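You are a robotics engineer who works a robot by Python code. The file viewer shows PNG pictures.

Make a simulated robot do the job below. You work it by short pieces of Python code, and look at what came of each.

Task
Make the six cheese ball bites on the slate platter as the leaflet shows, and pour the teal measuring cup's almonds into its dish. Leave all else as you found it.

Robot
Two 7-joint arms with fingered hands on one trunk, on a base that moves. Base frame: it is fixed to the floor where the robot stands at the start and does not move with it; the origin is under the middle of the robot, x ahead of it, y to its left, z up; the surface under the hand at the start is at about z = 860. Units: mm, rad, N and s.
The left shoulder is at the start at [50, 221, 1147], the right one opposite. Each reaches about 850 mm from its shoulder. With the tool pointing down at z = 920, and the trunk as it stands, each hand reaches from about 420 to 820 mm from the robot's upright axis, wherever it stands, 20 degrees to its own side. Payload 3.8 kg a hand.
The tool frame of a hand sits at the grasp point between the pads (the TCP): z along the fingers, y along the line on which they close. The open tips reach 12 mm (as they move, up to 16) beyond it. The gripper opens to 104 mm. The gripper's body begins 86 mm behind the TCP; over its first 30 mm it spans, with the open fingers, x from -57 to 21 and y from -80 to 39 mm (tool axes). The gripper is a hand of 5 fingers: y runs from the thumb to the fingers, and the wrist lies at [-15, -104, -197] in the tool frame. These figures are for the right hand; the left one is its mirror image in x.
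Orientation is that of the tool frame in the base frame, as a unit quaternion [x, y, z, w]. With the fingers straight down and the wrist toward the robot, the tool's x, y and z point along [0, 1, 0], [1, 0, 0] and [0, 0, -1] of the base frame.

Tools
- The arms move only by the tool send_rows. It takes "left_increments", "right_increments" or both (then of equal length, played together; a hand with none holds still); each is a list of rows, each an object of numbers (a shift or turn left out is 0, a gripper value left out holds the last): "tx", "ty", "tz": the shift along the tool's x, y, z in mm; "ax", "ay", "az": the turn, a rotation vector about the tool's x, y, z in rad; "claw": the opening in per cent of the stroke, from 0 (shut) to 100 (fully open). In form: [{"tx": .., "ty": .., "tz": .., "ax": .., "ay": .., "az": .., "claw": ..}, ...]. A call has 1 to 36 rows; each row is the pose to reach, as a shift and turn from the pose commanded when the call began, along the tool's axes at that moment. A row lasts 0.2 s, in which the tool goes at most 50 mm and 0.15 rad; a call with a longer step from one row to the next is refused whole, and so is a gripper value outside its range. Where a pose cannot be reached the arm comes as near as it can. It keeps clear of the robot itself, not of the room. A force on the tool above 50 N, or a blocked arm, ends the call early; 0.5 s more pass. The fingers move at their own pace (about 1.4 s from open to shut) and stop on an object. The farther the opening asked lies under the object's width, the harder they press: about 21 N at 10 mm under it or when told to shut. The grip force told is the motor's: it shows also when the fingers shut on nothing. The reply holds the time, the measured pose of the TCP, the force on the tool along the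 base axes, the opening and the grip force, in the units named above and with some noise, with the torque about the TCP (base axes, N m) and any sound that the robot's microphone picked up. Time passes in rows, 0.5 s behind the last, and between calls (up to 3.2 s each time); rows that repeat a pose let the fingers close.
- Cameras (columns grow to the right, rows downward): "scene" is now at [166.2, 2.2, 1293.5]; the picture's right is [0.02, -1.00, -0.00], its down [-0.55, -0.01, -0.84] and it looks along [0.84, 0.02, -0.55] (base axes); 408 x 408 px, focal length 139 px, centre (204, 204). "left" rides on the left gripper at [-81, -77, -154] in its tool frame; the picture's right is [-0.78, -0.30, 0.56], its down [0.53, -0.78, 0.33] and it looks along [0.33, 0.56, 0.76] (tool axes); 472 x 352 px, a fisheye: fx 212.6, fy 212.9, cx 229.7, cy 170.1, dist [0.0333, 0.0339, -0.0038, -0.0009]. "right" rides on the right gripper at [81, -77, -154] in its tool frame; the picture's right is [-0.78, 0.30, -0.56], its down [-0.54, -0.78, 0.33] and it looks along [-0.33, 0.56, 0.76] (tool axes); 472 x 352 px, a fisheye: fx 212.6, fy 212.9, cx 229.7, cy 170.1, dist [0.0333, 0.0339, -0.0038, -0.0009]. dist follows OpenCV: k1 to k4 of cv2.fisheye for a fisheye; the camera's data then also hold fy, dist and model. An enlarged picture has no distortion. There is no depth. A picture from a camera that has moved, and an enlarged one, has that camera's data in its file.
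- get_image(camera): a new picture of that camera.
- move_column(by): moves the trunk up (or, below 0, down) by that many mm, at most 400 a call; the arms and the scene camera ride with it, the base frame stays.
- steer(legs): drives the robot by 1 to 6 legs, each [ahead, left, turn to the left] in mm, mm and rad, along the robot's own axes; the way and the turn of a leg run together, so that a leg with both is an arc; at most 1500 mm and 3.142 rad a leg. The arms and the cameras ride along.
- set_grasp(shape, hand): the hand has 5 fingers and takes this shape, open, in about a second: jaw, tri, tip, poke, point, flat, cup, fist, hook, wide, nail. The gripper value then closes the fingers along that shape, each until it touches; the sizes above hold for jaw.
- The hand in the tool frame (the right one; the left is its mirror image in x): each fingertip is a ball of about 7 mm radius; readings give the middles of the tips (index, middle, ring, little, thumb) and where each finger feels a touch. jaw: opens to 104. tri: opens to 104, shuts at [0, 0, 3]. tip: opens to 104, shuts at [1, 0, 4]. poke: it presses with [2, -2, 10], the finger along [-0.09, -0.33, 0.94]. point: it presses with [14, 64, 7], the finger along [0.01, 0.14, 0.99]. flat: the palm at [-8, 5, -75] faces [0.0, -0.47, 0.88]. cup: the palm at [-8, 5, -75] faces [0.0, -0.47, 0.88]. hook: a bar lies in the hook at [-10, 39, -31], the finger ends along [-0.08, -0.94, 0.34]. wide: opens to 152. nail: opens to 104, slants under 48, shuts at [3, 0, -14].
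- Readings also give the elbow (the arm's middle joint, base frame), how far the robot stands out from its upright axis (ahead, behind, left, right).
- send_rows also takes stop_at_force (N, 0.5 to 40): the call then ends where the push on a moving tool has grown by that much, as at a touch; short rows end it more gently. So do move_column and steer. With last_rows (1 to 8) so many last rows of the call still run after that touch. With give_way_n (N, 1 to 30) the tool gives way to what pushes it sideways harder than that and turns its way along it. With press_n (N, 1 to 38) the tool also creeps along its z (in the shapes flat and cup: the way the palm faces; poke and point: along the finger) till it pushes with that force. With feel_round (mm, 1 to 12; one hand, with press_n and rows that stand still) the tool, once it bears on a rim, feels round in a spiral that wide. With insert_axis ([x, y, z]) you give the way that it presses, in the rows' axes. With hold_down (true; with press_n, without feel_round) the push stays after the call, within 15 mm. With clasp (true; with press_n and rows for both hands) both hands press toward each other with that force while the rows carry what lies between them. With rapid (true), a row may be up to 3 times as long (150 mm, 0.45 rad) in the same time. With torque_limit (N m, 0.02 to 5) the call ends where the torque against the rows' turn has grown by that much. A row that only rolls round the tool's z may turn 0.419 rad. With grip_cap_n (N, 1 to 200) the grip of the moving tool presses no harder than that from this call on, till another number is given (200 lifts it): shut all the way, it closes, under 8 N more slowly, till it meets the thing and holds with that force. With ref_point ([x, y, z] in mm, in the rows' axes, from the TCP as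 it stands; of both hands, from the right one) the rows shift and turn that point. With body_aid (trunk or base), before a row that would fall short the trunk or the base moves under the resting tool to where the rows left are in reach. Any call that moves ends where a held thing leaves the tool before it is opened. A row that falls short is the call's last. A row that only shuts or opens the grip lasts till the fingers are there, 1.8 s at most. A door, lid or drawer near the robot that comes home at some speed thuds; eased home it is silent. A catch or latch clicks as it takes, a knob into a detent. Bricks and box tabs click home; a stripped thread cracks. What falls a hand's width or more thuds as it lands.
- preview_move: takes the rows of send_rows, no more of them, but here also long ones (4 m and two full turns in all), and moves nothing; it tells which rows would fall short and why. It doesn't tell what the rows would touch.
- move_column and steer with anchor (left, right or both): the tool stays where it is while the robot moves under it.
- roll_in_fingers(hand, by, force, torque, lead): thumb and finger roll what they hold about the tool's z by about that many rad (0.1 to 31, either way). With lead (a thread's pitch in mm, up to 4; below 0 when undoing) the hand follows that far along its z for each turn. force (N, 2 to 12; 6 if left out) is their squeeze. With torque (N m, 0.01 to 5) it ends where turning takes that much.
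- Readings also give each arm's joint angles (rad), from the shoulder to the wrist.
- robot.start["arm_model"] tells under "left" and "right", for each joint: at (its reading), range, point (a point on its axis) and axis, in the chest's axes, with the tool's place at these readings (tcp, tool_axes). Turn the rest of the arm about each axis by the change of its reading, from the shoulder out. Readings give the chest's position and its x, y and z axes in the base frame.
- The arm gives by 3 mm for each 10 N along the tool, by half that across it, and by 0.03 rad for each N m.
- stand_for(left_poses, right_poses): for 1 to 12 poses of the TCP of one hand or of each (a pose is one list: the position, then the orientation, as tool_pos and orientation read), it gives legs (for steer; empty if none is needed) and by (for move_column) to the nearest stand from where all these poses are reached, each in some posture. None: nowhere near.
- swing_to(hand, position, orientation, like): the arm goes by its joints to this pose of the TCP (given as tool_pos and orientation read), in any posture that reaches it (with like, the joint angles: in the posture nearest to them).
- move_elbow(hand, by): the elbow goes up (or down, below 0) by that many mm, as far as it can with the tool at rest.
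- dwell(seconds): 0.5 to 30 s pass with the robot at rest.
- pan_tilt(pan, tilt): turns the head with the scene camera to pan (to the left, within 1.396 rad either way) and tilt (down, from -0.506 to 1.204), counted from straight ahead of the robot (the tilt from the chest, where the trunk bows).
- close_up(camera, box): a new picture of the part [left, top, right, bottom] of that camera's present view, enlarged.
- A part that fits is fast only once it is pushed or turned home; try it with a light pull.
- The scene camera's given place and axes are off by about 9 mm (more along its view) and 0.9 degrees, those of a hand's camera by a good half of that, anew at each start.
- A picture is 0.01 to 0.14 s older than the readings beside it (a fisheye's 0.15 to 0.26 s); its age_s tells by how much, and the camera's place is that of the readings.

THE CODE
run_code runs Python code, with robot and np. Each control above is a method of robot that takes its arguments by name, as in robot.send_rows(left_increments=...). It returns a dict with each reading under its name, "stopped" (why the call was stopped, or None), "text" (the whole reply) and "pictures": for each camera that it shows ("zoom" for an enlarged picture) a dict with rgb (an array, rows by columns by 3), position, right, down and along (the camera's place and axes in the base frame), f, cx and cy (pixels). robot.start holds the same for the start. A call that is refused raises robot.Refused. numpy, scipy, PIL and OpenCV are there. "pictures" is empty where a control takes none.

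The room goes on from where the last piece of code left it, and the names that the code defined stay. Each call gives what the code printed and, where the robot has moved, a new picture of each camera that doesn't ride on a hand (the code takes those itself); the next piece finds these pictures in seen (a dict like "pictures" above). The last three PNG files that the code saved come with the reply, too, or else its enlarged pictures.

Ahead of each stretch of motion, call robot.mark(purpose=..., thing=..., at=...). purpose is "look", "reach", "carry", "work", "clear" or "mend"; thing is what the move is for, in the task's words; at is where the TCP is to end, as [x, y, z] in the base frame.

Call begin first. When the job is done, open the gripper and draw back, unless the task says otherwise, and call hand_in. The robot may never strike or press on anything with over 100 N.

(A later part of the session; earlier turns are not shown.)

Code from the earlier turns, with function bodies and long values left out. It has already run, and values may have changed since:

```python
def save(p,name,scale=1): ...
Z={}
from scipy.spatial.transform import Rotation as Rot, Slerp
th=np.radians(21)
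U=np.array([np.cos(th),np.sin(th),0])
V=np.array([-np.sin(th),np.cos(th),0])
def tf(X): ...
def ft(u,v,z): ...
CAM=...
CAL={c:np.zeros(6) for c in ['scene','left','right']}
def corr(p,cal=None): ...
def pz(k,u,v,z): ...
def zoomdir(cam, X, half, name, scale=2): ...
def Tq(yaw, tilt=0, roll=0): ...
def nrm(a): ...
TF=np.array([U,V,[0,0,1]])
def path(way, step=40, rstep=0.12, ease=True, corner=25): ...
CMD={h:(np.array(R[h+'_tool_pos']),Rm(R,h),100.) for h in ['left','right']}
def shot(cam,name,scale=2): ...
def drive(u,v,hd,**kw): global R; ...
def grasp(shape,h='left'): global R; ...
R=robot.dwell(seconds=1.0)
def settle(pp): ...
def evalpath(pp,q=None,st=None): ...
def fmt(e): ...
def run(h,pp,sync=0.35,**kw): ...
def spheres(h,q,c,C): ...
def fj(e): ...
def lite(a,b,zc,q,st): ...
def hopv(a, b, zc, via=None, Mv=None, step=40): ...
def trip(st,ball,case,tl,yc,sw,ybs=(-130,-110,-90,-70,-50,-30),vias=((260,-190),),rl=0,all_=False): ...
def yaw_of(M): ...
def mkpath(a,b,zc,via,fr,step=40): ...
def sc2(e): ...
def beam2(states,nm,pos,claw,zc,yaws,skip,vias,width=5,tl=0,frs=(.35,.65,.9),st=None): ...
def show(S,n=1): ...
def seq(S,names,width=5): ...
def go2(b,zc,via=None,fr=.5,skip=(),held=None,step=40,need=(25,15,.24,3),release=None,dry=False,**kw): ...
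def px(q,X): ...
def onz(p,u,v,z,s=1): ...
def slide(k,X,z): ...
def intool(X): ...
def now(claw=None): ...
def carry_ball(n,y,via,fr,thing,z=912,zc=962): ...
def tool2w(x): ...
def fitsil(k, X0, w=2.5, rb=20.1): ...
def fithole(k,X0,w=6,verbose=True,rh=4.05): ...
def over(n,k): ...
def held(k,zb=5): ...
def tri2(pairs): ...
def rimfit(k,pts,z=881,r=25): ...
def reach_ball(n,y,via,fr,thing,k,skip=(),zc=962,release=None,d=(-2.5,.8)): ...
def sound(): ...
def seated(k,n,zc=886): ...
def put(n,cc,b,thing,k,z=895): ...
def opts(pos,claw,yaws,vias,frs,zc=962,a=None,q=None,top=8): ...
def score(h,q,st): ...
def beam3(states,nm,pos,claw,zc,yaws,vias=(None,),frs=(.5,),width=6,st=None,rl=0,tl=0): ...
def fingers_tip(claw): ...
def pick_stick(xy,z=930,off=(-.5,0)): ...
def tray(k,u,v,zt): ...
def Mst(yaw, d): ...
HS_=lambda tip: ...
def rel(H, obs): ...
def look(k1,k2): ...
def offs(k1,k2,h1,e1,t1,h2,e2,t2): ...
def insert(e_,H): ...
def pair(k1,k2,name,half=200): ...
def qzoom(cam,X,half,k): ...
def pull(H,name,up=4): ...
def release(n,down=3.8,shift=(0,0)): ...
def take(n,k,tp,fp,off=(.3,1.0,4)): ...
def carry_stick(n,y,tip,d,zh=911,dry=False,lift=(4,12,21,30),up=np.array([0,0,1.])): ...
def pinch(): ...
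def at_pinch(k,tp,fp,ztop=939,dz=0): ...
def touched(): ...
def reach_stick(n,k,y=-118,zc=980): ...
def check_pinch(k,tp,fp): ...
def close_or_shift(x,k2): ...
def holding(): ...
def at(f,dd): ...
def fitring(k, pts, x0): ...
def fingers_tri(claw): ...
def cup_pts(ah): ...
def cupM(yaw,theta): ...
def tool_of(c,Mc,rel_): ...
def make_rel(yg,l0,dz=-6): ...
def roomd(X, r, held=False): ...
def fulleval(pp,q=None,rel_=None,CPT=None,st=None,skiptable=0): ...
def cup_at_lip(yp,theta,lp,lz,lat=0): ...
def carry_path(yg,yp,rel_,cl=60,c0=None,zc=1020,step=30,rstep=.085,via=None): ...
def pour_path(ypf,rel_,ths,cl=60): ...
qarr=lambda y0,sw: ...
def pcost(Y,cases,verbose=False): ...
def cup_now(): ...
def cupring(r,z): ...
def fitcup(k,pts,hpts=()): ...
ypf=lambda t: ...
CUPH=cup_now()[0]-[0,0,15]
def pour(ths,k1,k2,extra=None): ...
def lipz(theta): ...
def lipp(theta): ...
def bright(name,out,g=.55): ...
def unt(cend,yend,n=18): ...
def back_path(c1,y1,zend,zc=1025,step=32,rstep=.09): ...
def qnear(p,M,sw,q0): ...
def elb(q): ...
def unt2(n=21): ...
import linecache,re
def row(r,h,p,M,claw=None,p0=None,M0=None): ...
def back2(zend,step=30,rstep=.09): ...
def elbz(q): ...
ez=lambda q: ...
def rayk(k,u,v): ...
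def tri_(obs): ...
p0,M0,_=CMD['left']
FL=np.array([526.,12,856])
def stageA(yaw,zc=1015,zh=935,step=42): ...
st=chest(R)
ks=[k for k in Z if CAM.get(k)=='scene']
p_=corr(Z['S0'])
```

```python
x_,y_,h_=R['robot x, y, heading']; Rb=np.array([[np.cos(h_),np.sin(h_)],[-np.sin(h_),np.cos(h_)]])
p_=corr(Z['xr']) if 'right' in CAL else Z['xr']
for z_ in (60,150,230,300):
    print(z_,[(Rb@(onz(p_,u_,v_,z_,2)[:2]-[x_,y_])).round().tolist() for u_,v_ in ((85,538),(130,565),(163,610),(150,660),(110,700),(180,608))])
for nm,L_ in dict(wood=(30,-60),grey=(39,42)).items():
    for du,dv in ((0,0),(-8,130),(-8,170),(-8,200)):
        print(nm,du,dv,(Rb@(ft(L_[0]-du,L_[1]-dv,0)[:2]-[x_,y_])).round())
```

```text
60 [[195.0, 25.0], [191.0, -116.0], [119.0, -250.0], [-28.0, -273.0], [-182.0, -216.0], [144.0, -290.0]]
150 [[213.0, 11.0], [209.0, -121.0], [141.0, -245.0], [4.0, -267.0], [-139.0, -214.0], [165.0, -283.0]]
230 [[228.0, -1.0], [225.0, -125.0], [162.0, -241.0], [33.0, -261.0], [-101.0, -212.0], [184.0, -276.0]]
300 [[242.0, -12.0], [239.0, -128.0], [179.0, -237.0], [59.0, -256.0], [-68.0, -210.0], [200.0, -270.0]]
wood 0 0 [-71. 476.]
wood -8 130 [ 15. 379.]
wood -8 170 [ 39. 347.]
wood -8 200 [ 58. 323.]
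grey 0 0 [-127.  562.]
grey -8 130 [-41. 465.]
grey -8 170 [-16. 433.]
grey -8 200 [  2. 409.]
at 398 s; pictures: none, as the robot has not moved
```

```python
x_,y_,h_=R['robot x, y, heading']; s0=tf([x_,y_,0])[:2]; hd0=np.degrees(h_-th); print(s0,hd0)
DU,DV=-5,135
st2=(st[0]+DU*U+DV*V,st[1])
def stageA(yaw,tilt=0,zc=1015,zh=985,step=42):
    Mh=Tq(yaw,tilt); ph=ft(FL[0]-DU-8,FL[1]-DV,zh); sl=Slerp([0,1],Rot.from_matrix([M0,Mh]))
    a=tf(p0); up=p0-M0[:,2]*15+np.array([0,0,40.])
    way=[(p0,M0,100),(up,M0,100),(ft(a[0]-10,a[1]+50,zc-15),sl(.05).as_matrix(),100),(ft(a[0]-5,a[1]+130,zc),sl(.2).as_matrix(),90),(ft(505,-240,zc),sl(.85).as_matrix(),60),(ph,Mh,48)]
    return path(way,step=step,rstep=.1,corner=20)
for yaw,tilt in ((0,0),(10,0),(20,0),(10,5),(20,5)):
    pa=stageA(yaw,tilt); e=fulleval(pa); print(yaw,tilt,fmt(e),{k:v for k,v in e['m'].items() if v[0]<45})
    M_=Tq(yaw,tilt); dn=path([(pa[-1][0]+DU*U+DV*V,M_,48),(ft(FL[0],FL[1],858),M_,48)],step=15); e2=evalpath(dn,e['q'],st2); print('     down',fmt(e2))
```

```text
[-206.29 -479.63] -37.902254956359286
0 0 leaf 61 wall 76 jm 0.72 dq 0.18 sw 28 n 17 j4 0.91 q [1.27, 1.6, -1.85, 1.18, 1.57, -0.42, 0.37] {'h_table': (38, 0), 'h_stick': (42, 10)}
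     down leaf 259 wall 73 jm 0.46 dq 0.13 sw 43 n 10 j4 0.65 q [0.76, 1.2, -1.64, 0.65, 2.4, -0.23, -0.32]
10 0 leaf 61 wall 76 jm 0.75 dq 0.18 sw 27 n 18 j4 0.91 q [1.26, 1.6, -1.82, 1.23, 1.27, -0.5, 0.8] {'h_table': (38, 0), 'h_stick': (43, 8)}
     down leaf 261 wall 73 jm 0.62 dq 0.12 sw 48 n 10 j4 0.74 q [0.92, 1.21, -1.89, 0.74, 1.77, -0.19, 0.55]
20 0 leaf 62 wall 76 jm 0.77 dq 0.18 sw 26 n 19 j4 0.91 q [1.25, 1.58, -1.8, 1.26, 1.1, -0.62, 1.1] {'h_table': (38, 0), 'h_stick': (42, 12)}
     down leaf 259 wall 73 jm 0.63 dq 0.07 sw 48 n 10 j4 0.78 q [0.97, 1.2, -1.94, 0.78, 1.32, -0.29, 1.15]
10 5 leaf 61 wall 80 jm 0.74 dq 0.18 sw 28 n 18 j4 0.91 q [1.23, 1.64, -1.82, 1.31, 1.01, -0.43, 1.06] {'h_table': (38, 0), 'h_stick': (40, 11)}
     down leaf 271 wall 77 jm 0.62 dq 0.07 sw 50 n 10 j4 0.84 q [0.93, 1.25, -1.94, 0.84, 0.81, -0.12, 1.54]
20 5 leaf 62 wall 80 jm 0.76 dq 0.18 sw 27 n 19 j4 0.91 q [1.23, 1.61, -1.8, 1.33, 0.87, -0.59, 1.32] {'h_table': (38, 0), 'h_stick': (40, 11)}
     down leaf 268 wall 77 jm 0.62 dq 0.07 sw 48 n 10 j4 0.88 q [0.97, 1.24, -1.94, 0.88, 0.78, -0.29, 1.69]
at 398 s; pictures: none, as the robot has not moved
```

```python
def stageA(yaw,tilt=0,zc=1015,zh=985,step=42):
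    Mh=Tq(yaw,tilt); ph=ft(FL[0]-DU-8,FL[1]-DV,zh); sl=Slerp([0,1],Rot.from_matrix([M0,Mh]))
    a=tf(p0); up=p0+np.array([0,0,60.])
    way=[(p0,M0,100),(up,M0,100),(ft(a[0]-10,a[1]+45,zc-15),sl(.05).as_matrix(),100),(ft(a[0]-5,a[1]+130,zc),sl(.2).as_matrix(),90),(ft(505,-240,zc),sl(.85).as_matrix(),60),(ph,Mh,48)]
    return path(way,step=step,rstep=.1,corner=18)
pa=stageA(12); e=fulleval(pa); print(fmt(e),e['m']); print(np.round([tf(x[0]) for x in pa[:5]]))
robot.mark(purpose='clear',thing='teal measuring cup',at=[float(x) for x in p0+[0,0,60]])
run('left',[(p0+[0,0,1.],M0,100),(p0+[0,0,6.],M0,100),(p0+[0,0,22.],M0,100),(p0+[0,0,45.],M0,100)],sync=0.3)
zoomdir('left',CUPH,70,'y0'); zoomdir('scene',CUPH,20,'y1')
```

```text
leaf 62 wall 76 jm 0.75 dq 0.19 sw 27 n 18 j4 0.90 q [1.26, 1.6, -1.82, 1.24, 1.22, -0.52, 0.87] {'h_dish': (63, 16), 'h_table': (38, 0), 'h_stick': (42, 11), 'h_ball': (97, 4)}
[[ 488. -650.  912.]
 [ 488. -646.  951.]
 [ 482. -621.  982.]
 [ 479. -589. 1003.]
 [ 482. -549. 1010.]]
t=404.5 stop=None tcp [ 489.52 -649.04  935.8 ] err [1.04 0.56 0.66] rot [1.12 0.06 1.3 ] yaw -55.9 F [0.0, -0.1, -0.3] w 98.7 g 0.0 sw 13 clr [ 74.97 112.82] q [1.27, 0.58, -1.81, 0.98, 0.79, -0.6, 0.53] H 1354.2
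at 405 s; pictures: scene, y0.png, y1.png
```

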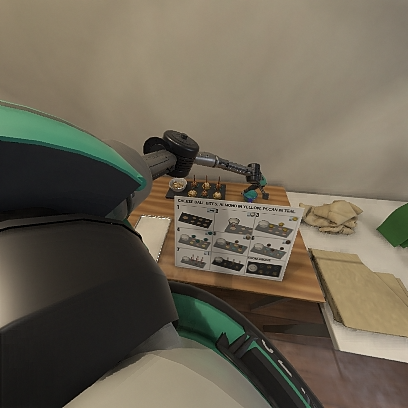

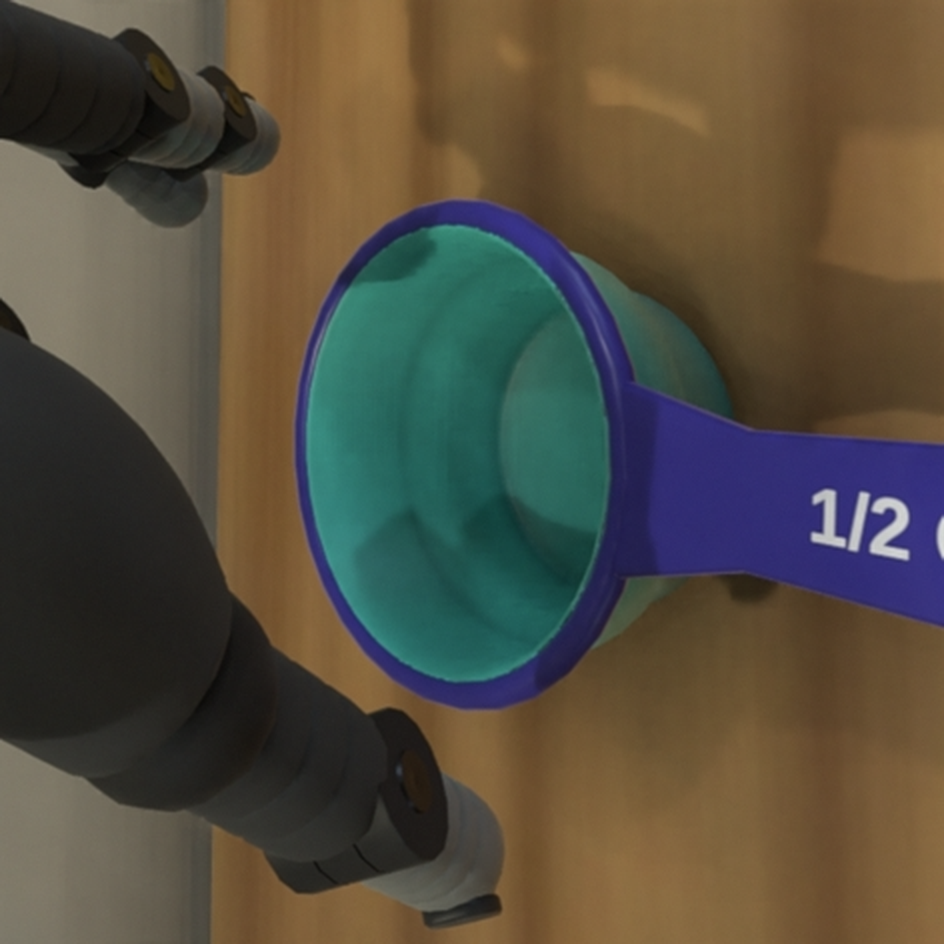

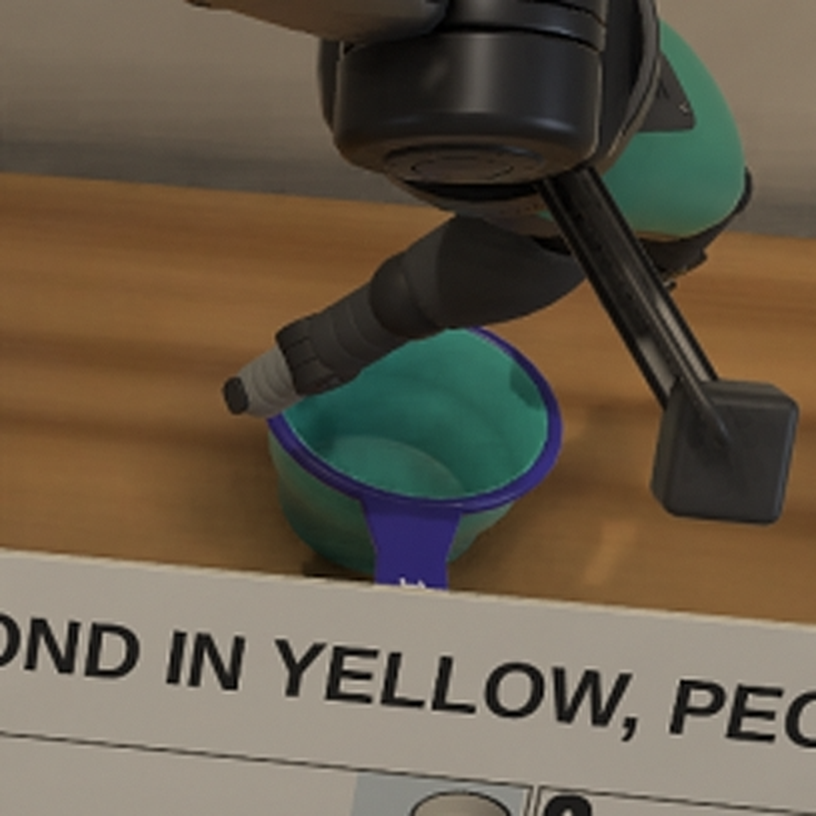

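```python
print(fitring('y0',[(297,450),(330,310),(400,222),(480,200),(560,245),(610,320),(540,690),(470,708),(390,680),(325,580)],(490,-648,901.5)))
p1,M1,_=CMD['left']; Mh=Tq(12); ph=ft(FL[0]-DU-8,FL[1]-DV,985); sl=Slerp([0,1],Rot.from_matrix([M1,Mh])); a=tf(p1)
pa=path([(p1,M1,100),(ft(a[0]-8,a[1]+35,995),sl(.05).as_matrix(),100),(ft(a[0]-5,a[1]+120,1015),sl(.2).as_matrix(),90),(ft(505,-240,1015),sl(.85).as_matrix(),60),(ph,Mh,48)],step=42,rstep=.1,corner=18)
e=fulleval(pa); print(fmt(e),e['m'])
if e['leaf']>40 and e['dq']<.25 and min(v[0] for v in e['m'].values())>25:
    robot.mark(purpose='mend',thing='stray almond flakes',at=[float(x) for x in ft(FL[0],FL[1],860)])
    run('left',pa,sync=0.3); shot('left','y2'); zoomdir('scene',ft(400,-300,860),70,'y3')
```

```text
(array([ 493.2, -649.3,   41.5]), np.float64(0.58))
leaf 76 wall 76 jm 0.74 dq 0.17 sw 27 n 17 j4 1.10 q [1.27, 1.6, -1.83, 1.24, 1.22, -0.52, 0.87] {'h_dish': (63, 15), 'h_table': (80, 0), 'h_stick': (43, 7), 'h_ball': (98, 3)}
t=408.4 stop=None tcp [ 523.18 -121.57  985.  ] err [0.18 1.43 0.  ] rot [-4.62 -4.32 -4.02] yaw 11.8 F [-0.1, -1.5, 0.3] w 50.2 g 0.0 sw 27 clr [230.57  75.06] q [1.17, 1.6, -1.74, 1.23, 1.24, -0.51, 0.86] H 1356.3
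at 408 s; pictures: scene, y2.png, y3.png
```

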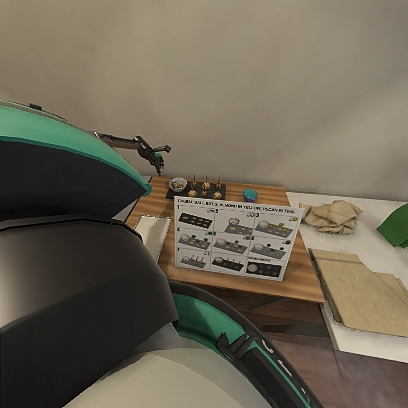

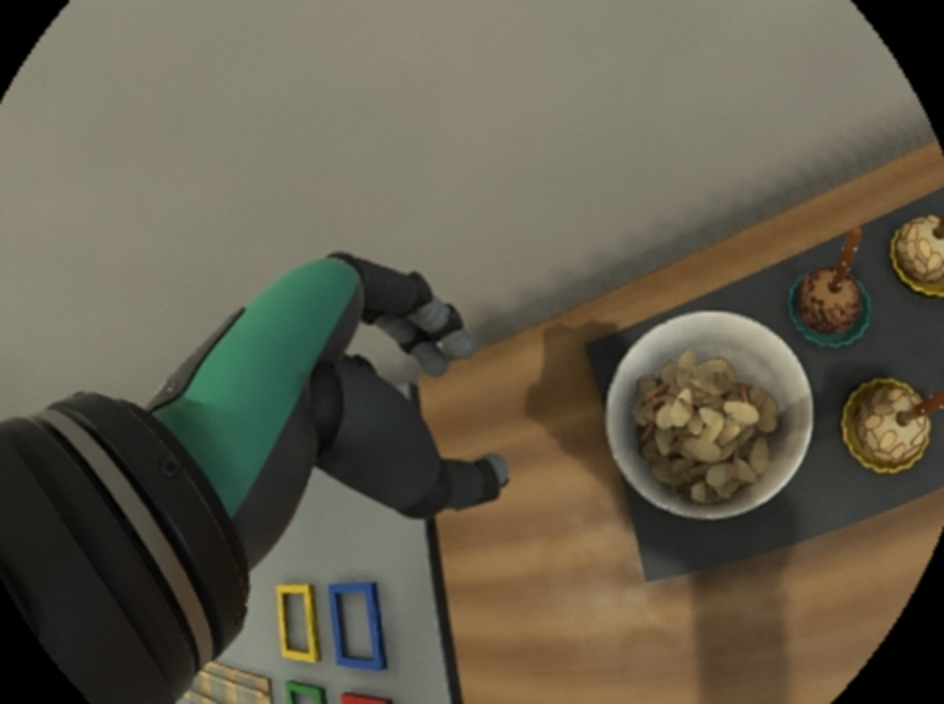

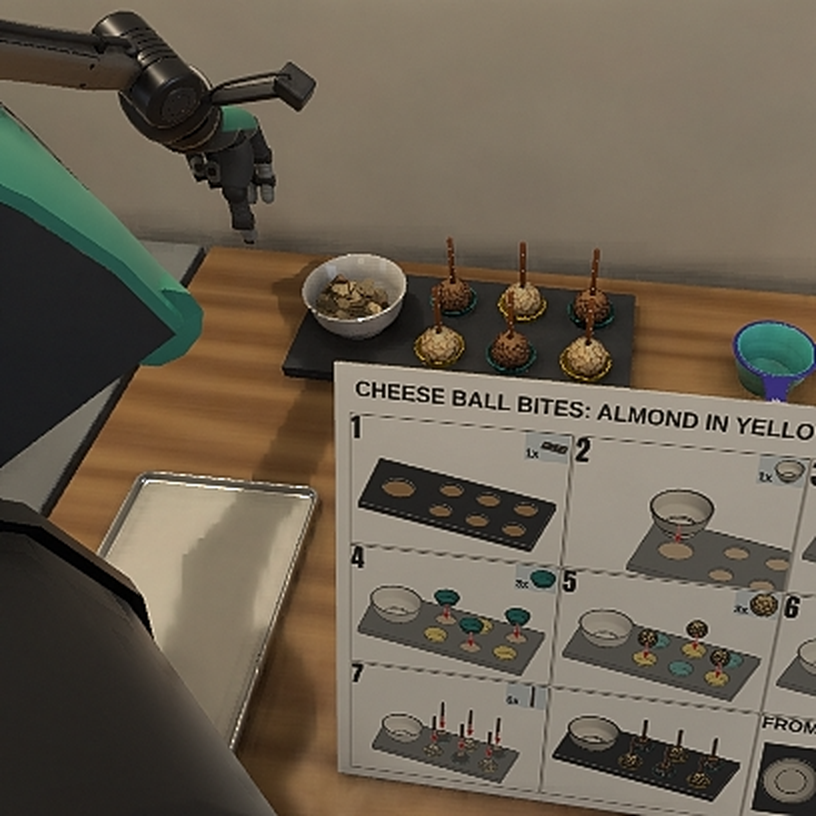

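```python
drive(s0[0]+DU,s0[1]+DV,hd0)
print(R['text'][:200] if R['stopped'] else '')
shot('left','z0'); zoomdir('left',ft(*FL),45,'z1'); zoomdir('scene',ft(*FL),20,'z2')
```

```text
leg [-86.88 103.45   0.  ] -> stand [-207.58 -340.96] -37.8 None
t=410.5 stop=None tcp [519.98  17.41 986.5 ] err [0. 0. 0.] rot [0. 0. 0.] yaw 11.9 F [-0.3, 0.0, 0.5] w 49.9 g 0.1 sw 27 clr [323.36  79.8 ] q [1.17, 1.6, -1.74, 1.23, 1.24, -0.51, 0.86] H 1356.1
at 410 s; pictures: scene, z0.png, z1.png, z2.png
```

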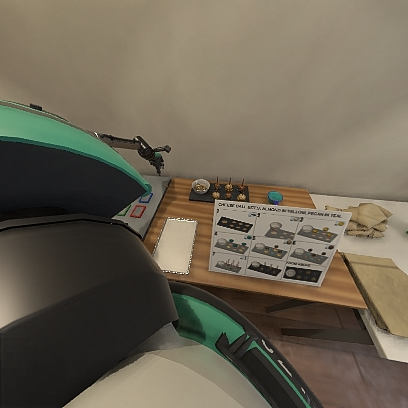

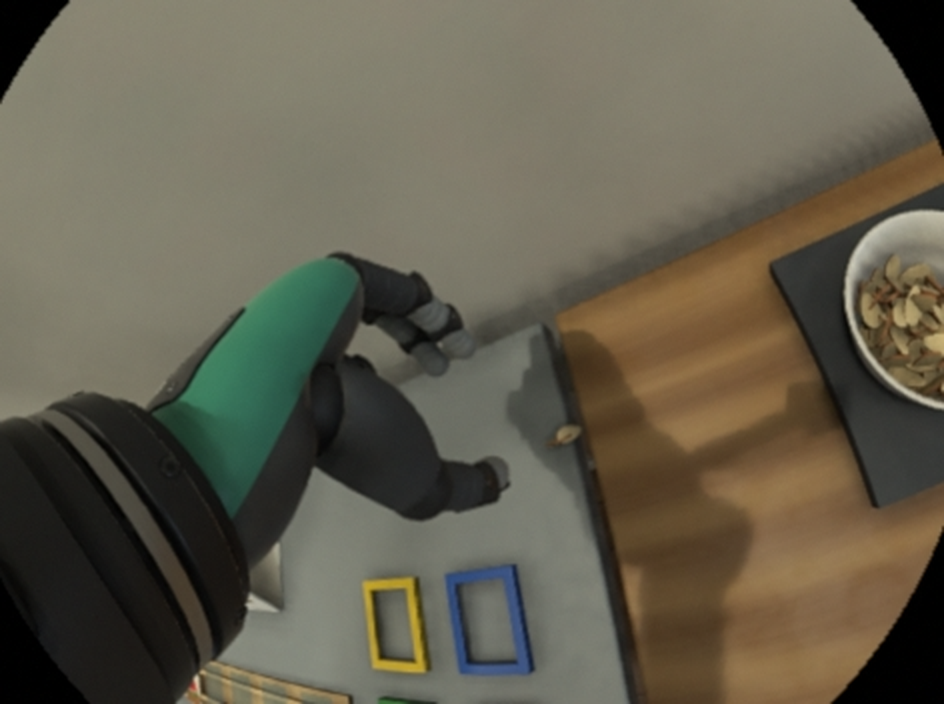

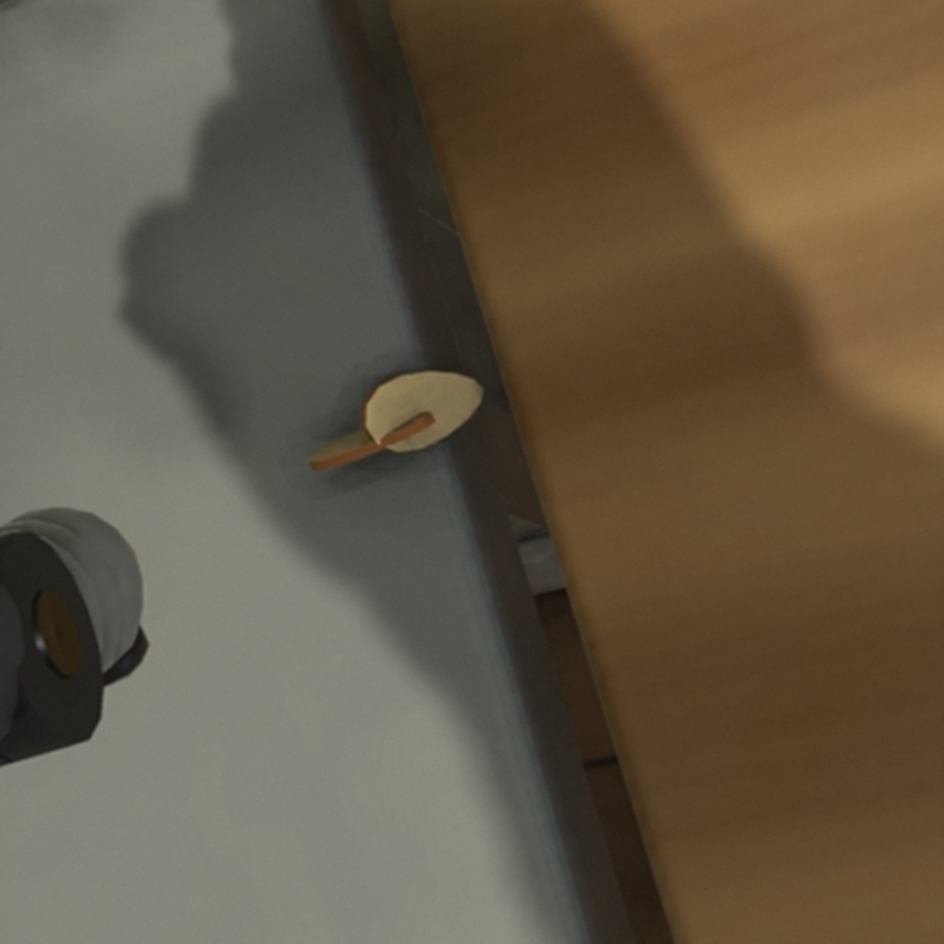

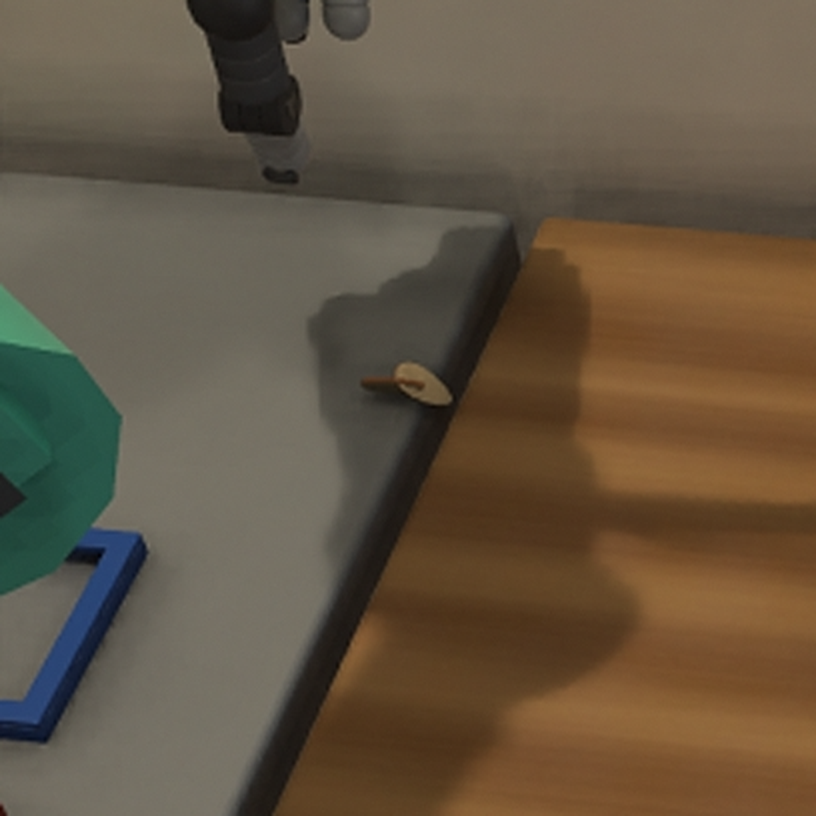

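```python
for nm,o in dict(Bleft=[('z1',311,464),('z2',362,383)],Bright=[('z1',434,418),('z2',424,385)],Bcross=[('z1',383,442),('z2',398,381)],Atip=[('z1',483,393),('z2',451,403)],Aleft=[('z1',366,422),('z2',396,368)],Acen=[('z1',424,410),('z2',423,384)]).items(): print(nm,tri_(o))
print('blue frame corner',tri_([('z0',514,565),('z2',139,534)]))
print('grey corner',tri_([('z0',543,324),('z2',508,214)]),'wood corner',tri_([('z0',557,313),('z2',543,218)]))
for u_,v_ in [(425,370),(445,450),(470,520),(415,330)]: print('edge',pz('z1',u_,v_,857).round(1))
print(R['left_fingertips'])
```

```text
Bleft (array([523.8,  27.3, 862.6]), [2.1, 2.1])
Bright (array([525.5,   7.3, 862.6]), [2.0, 2.0])
Bcross (array([523.5,  14.7, 865.2]), [2.1, 2.1])
Atip (array([529.8,   2.2, 851.8]), [2.1, 2.1])
Aleft (array([526.2,  15.6, 868.1]), [2.0, 2.0])
Acen (array([527.4,   8.7, 861.2]), [2.1, 2.1])
blue frame corner (array([446.1,  66.8, 864.8]), [0.0, 0.0])
grey corner (array([617.3,   8.7, 858.8]), [1.2, 1.2]) wood corner (array([624.2,  -1.9, 853.2]), [0.2, 0.2])
edge [533.6  10.4 857. ]
edge [521.4  10.6 857. ]
edge [510.9   9.7 857. ]
edge [539.9  10.3 857. ]
[[-9.8, 32.4, 4.4], [9.5, 31.5, 3.8], [25.5, -7.2, -55.1], [35.9, -8.0, -61.3], [0.0, -33.0, 3.1]]
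at 410 s; pictures: none, as the robot has not moved
```

```python
Bl=pz('z1',311,464,863); Br=pz('z1',434,418,863); print(Bl,Br,np.degrees(np.arctan2(Br[0]-Bl[0],Bl[1]-Br[1])))
G=Bl+(Br-Bl)*.33; print(G)
grasp('tip')
p1,M1,_=CMD['left']; Mg=Tq(7)
dn=settle(path([(p1,M1,100),(ft(G[0],G[1],930),Mg,35),(ft(G[0],G[1],893),Mg,22)],step=22,corner=10)); e=evalpath(dn); print(fmt(e))
run('left',dn,sync=0.4,grip_cap_n=5)
print(R['left_fingertips'])
zoomdir('left',ft(G[0],G[1],872),35,'a1'); zoomdir('scene',ft(G[0],G[1],872),12,'a2')
```

```text
[523.3   29.33 863.  ] [524.94   9.16 863.  ] 4.651751965976131
[523.84  22.67 863.  ]
tip 98.3 [[-0.4, 57.7, 3.0], [8.4, -2.9, -45.1], [25.5, -7.2, -55.1], [35.9, -8.0, -61.3], [0.2, -57.8, 2.2]]
leaf 296 wall 75 jm 0.72 dq 0.12 sw 44 n 7 j4 0.89 q [0.97, 1.35, -1.84, 0.89, 1.71, -0.22, 0.49]
t=413.3 stop=None tcp [522.39  21.2  889.9 ] err [-1.45 -1.47 -3.1 ] rot [2.74 0.68 2.64] yaw 7.2 F [-0.7, 0.1, -0.5] w 23.2 g 0.1 sw 43 clr [296.45  75.82] q [0.94, 1.35, -1.8, 0.89, 1.66, -0.22, 0.54] H 1356.3
[[-0.2, 17.0, 3.7], [9.1, -3.8, -48.3], [25.1, -6.8, -56.4], [36.4, -8.2, -61.9], [0.5, -19.7, 3.3]]
at 413 s; pictures: scene, a1.png, a2.png
```

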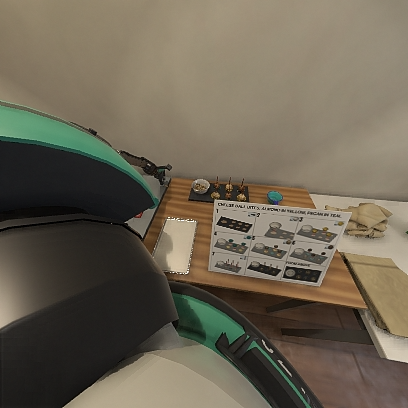

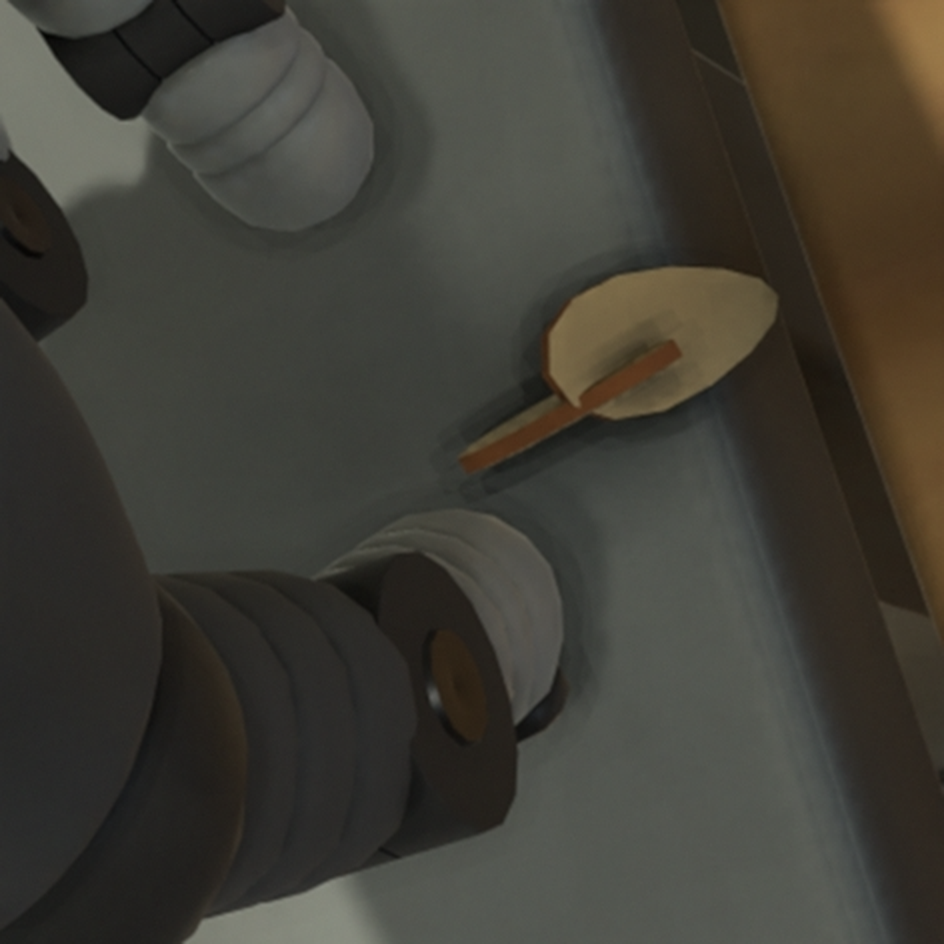

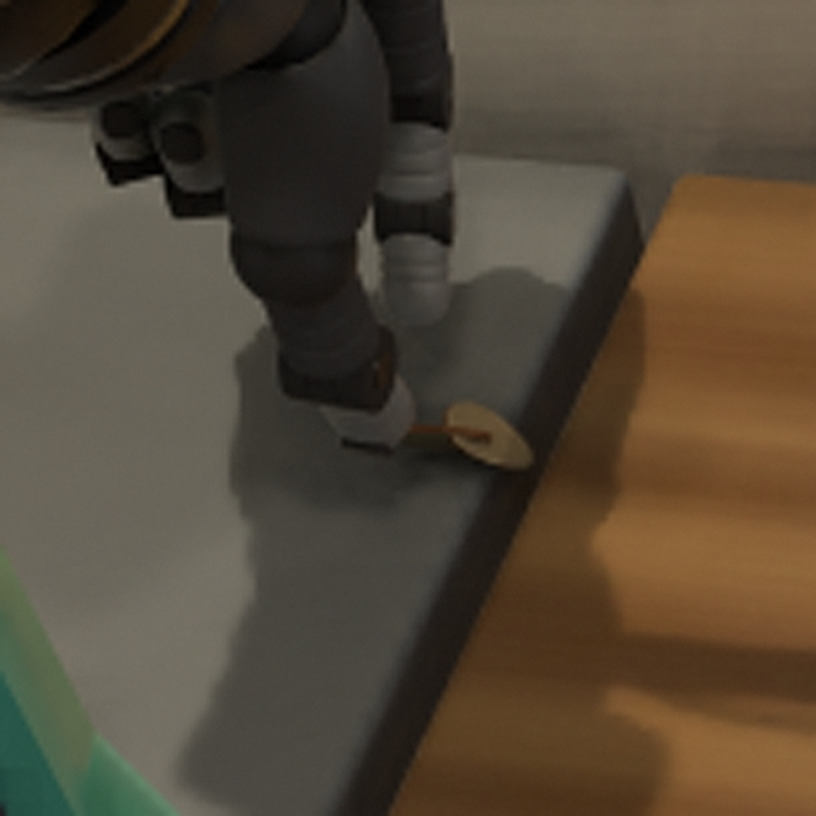

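```python
for nm,o in dict(Bleft=[('z1',311,464),('a1',463,466)],Bright=[('z1',434,418),('a1',679,348)],Bcross=[('z1',383,442),('a1',580,406)],Atip=[('z1',483,393),('a1',778,300)]).items(): print(nm,tri_(o))
for nm,o in dict(Bright=[('a2',490,437),('a1',679,348)],Bcross=[('a2',450,428),('a1',580,406)],Atip=[('a2',533,462),('a1',778,300)]).items(): print(nm,tri_(o))
print('index tip',tri_([('a1',295,150),('a2',415,295)]),'thumb',tri_([('a1',478,595),('a2',372,405)]))
p1,M1,_=CMD['left']; print(tf(p1),[tf(p1+M1@np.array(R['left_fingertips'][i])) for i in (0,4)])
for z_ in (861,863,865): print(z_,pz('a1',463,466,z_).round(1),pz('a1',679,348,z_).round(1))
```

```text
Bleft (array([524.5,  30.4, 859.3]), [0.5, 0.5])
Bright (array([526. ,   9.5, 860. ]), [0.7, 0.7])
Bcross (array([523.8,  17.1, 863.2]), [0.4, 0.4])
Atip (array([529.6,   3.5, 851.8]), [0.8, 0.8])
Bright (array([525.4,   6.5, 862.9]), [1.1, 1.1])
Bcross (array([522.6,  13.4, 867.1]), [1.5, 1.5])
Atip (array([529.7,   1.1, 853. ]), [1.2, 1.2])
index tip (array([545.4,  25.1, 881.3]), [1.1, 1.1]) thumb (array([505.6,  17.3, 886.7]), [0.1, 0.1])
[523.26  22.08 891.76] [array([540.16,  23.97, 888.06]), array([503.65,  20.17, 888.46])]
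861 [524.2  29.1 861. ] [526.    8.4 861. ]
863 [523.4  28.1 863. ] [525.2   7.6 863. ]
865 [522.6  27.1 865. ] [524.5   6.8 865. ]
at 413 s; pictures: none, as the robot has not moved
```

```python
Mg=Tq(6.5); tgt=np.array([524.3,22.0])
dn=[(ft(*tgt,z_),Mg,22) for z_ in (884,877,873,870.5,868.5,867,865.5,864,862.5,861)]
run('left',dn,sync=0,stop_at_force=1.5)
print(R['left_fingertips'])
zoomdir('left',ft(524,20,862),30,'a3'); zoomdir('scene',ft(524,20,866),12,'a4')
```

```text
t=415.0 stop=stopped in row 5 (left hand): the force on the tool changed by as much as was asked; the commanded pose now lies on the row's line, as far along as the tool got tcp [525.59  21.15 872.3 ] err [0. 0. 0.] rot [0. 0. 0.] yaw 6.6 F [-0.6, 0.6, -0.2] w 24.5 g 0.2 sw 44 clr [281.42  73.71] q [0.85, 1.28, -1.74, 0.79, 1.84, -0.2, 0.35] H 1356.2
   > stopped in row 5 (left hand): the force on the tool changed by as much as was asked; the commanded pose now lies on the row's line, as far along as the tool got
[[0.4, 18.5, 4.2], [8.5, -4.8, -47.6], [25.1, -6.8, -56.4], [36.4, -8.2, -61.9], [0.8, -18.9, 2.8]]
at 415 s; pictures: scene, a3.png, a4.png
```

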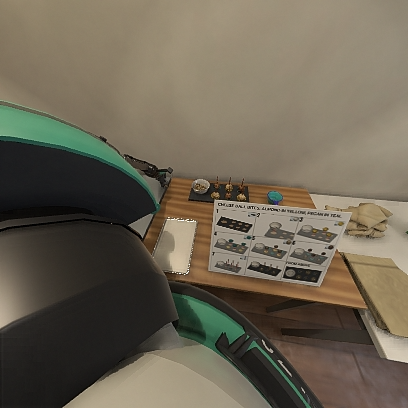

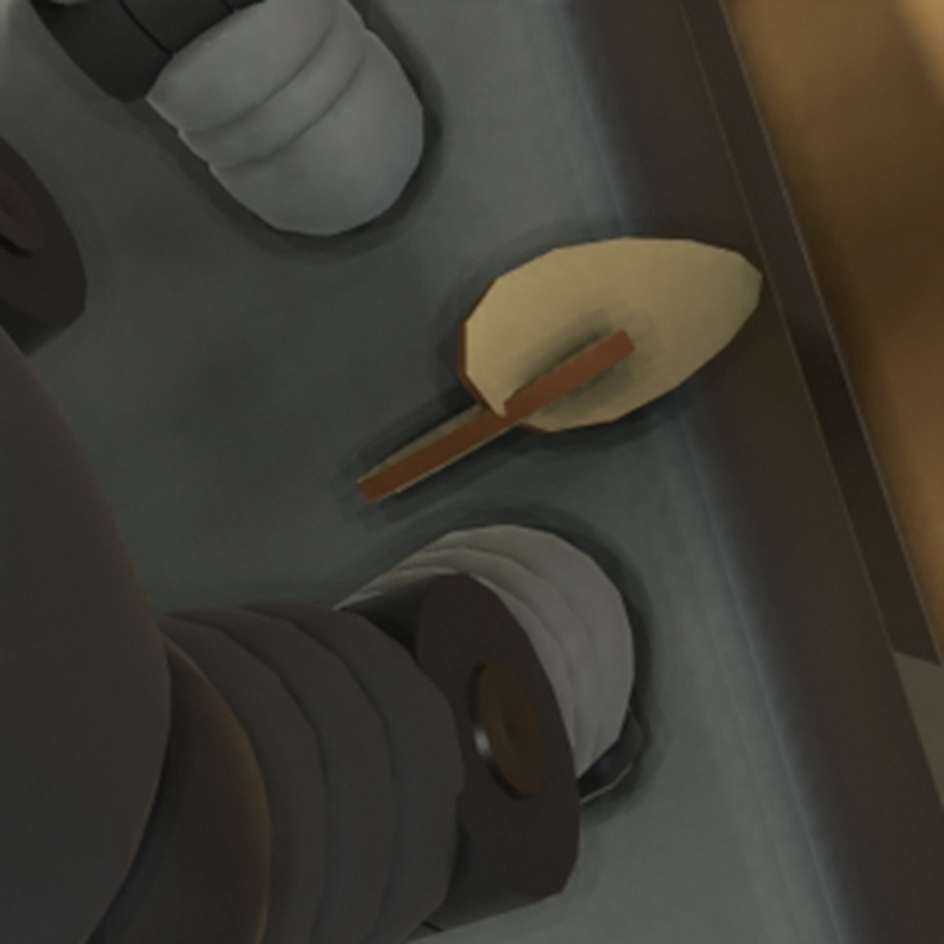

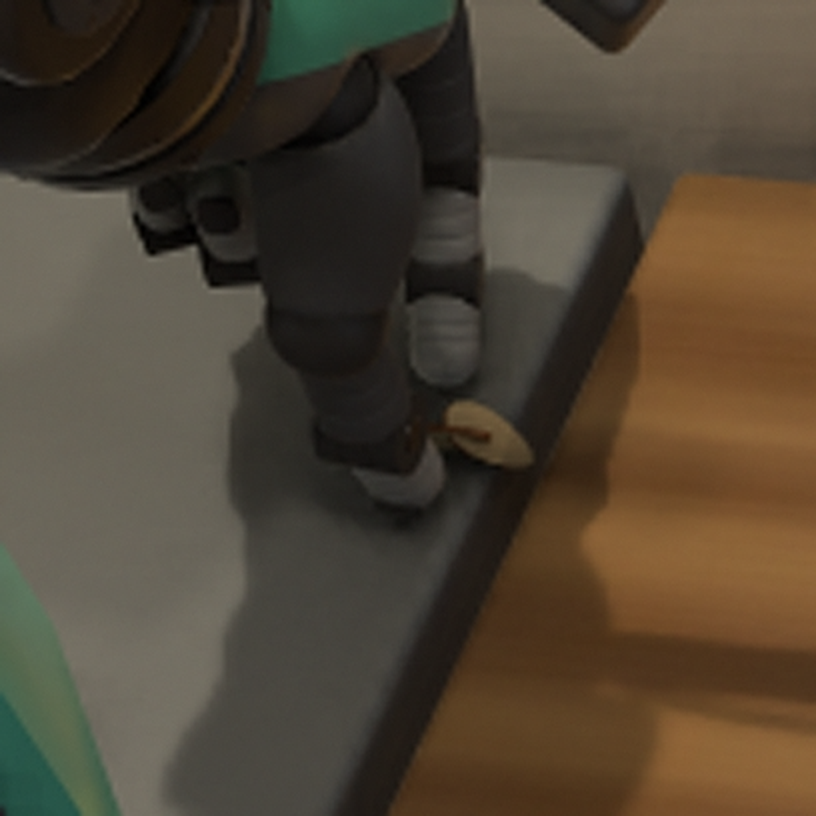

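```python
print([pz('a3',*x,862).round(1) for x in ((368,490),(630,340),(510,408))])
tgt=np.array([524.6,22.3])
dn=[(ft(*tgt,z_),Mg,22) for z_ in (870.5,869,867.7,866.5,865.4,864.4,863.4,862.5)]
run('left',dn,sync=0,stop_at_force=2.5)
print(R['left_fingertips'])
zoomdir('left',ft(524,20,862),30,'a5'); zoomdir('scene',ft(524,20,866),12,'a6')
```

```text
[array([523.8,  28.4, 862. ]), array([525.6,   8.3, 862. ]), array([524.8,  17.3, 862. ])]
t=416.0 stop=stopped in row 2 (left hand): the force on the tool changed by as much as was asked; the commanded pose now lies on the row's line, as far along as the tool got tcp [525.    20.73 872.  ] err [0. 0. 0.] rot [0. 0. 0.] yaw 6.6 F [0.2, -0.6, 1.0] w 24.5 g 0.1 sw 44 clr [281.53  73.78] q [0.84, 1.28, -1.73, 0.78, 1.85, -0.2, 0.34] H 1357.0
    left_touch : [[-3.0, 19.8, 12.0], None, None, None, None]
   > stopped in row 2 (left hand): the force on the tool changed by as much as was asked; the commanded pose now lies on the row's line, as far along as the tool got
[[0.4, 18.5, 4.2], [8.5, -4.8, -47.6], [25.1, -6.8, -56.4], [36.4, -8.2, -61.9], [0.8, -18.9, 2.8]]
at 416 s; pictures: scene, a5.png, a6.png
```

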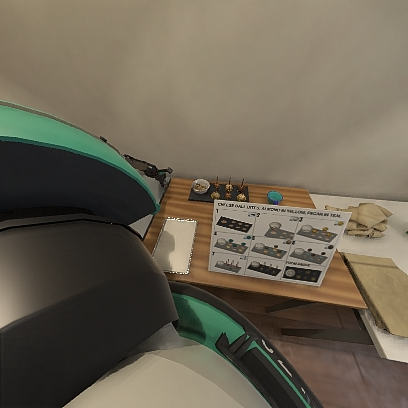

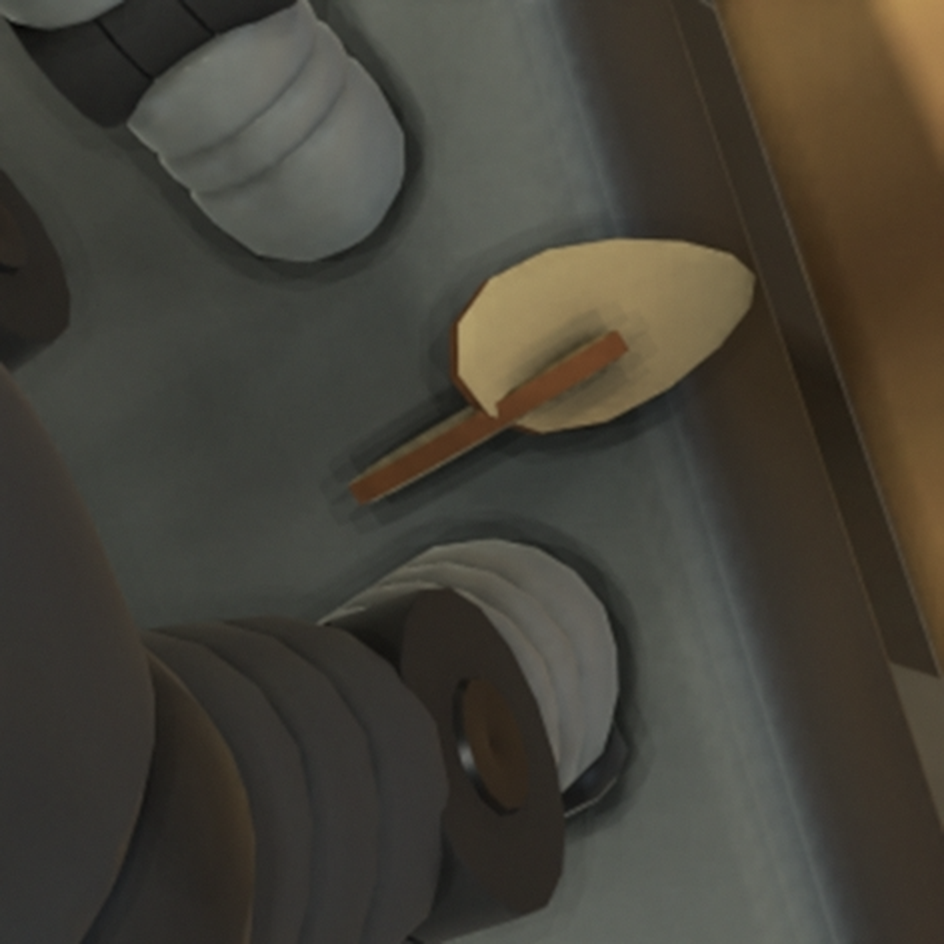

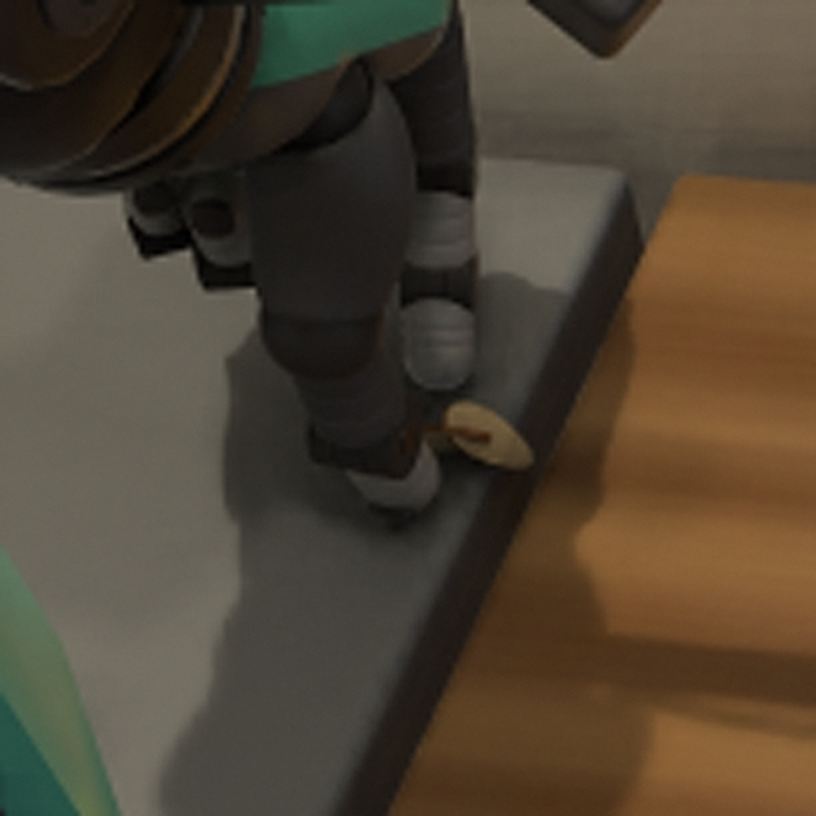

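```python
p1,M1,_=CMD['left']; pg=p1-3.0*V+np.array([0,0,.4])-0.6*U
run('left',[(p1+[0,0,1.2]-1.5*V,Mg,22),(pg+[0,0,.4],Mg,22),(pg,Mg,22),(pg,Mg,0),(pg,Mg,0)],sync=0,grip_cap_n=4)
print(R['left_fingertips'])
zoomdir('left',ft(524,20,862),30,'a7'); zoomdir('scene',ft(524,20,866),12,'a8')
```

```text
t=418.4 stop=None tcp [523.14  18.66 874.  ] err [-1.27  0.93  1.6 ] rot [-6.53 -3.05 -9.21] yaw 6.0 F [-0.3, -0.5, 0.7] w 0.0 g 4.1 sw 43 clr [284.    74.91] q [0.83, 1.28, -1.71, 0.8, 1.87, -0.2, 0.31] H 1357.0
[[-1.5, 2.4, 3.5], [8.9, -3.9, -49.6], [25.2, -6.9, -58.0], [36.8, -8.1, -64.2], [0.4, -6.8, 2.5]]
at 419 s; pictures: scene, a7.png, a8.png
```

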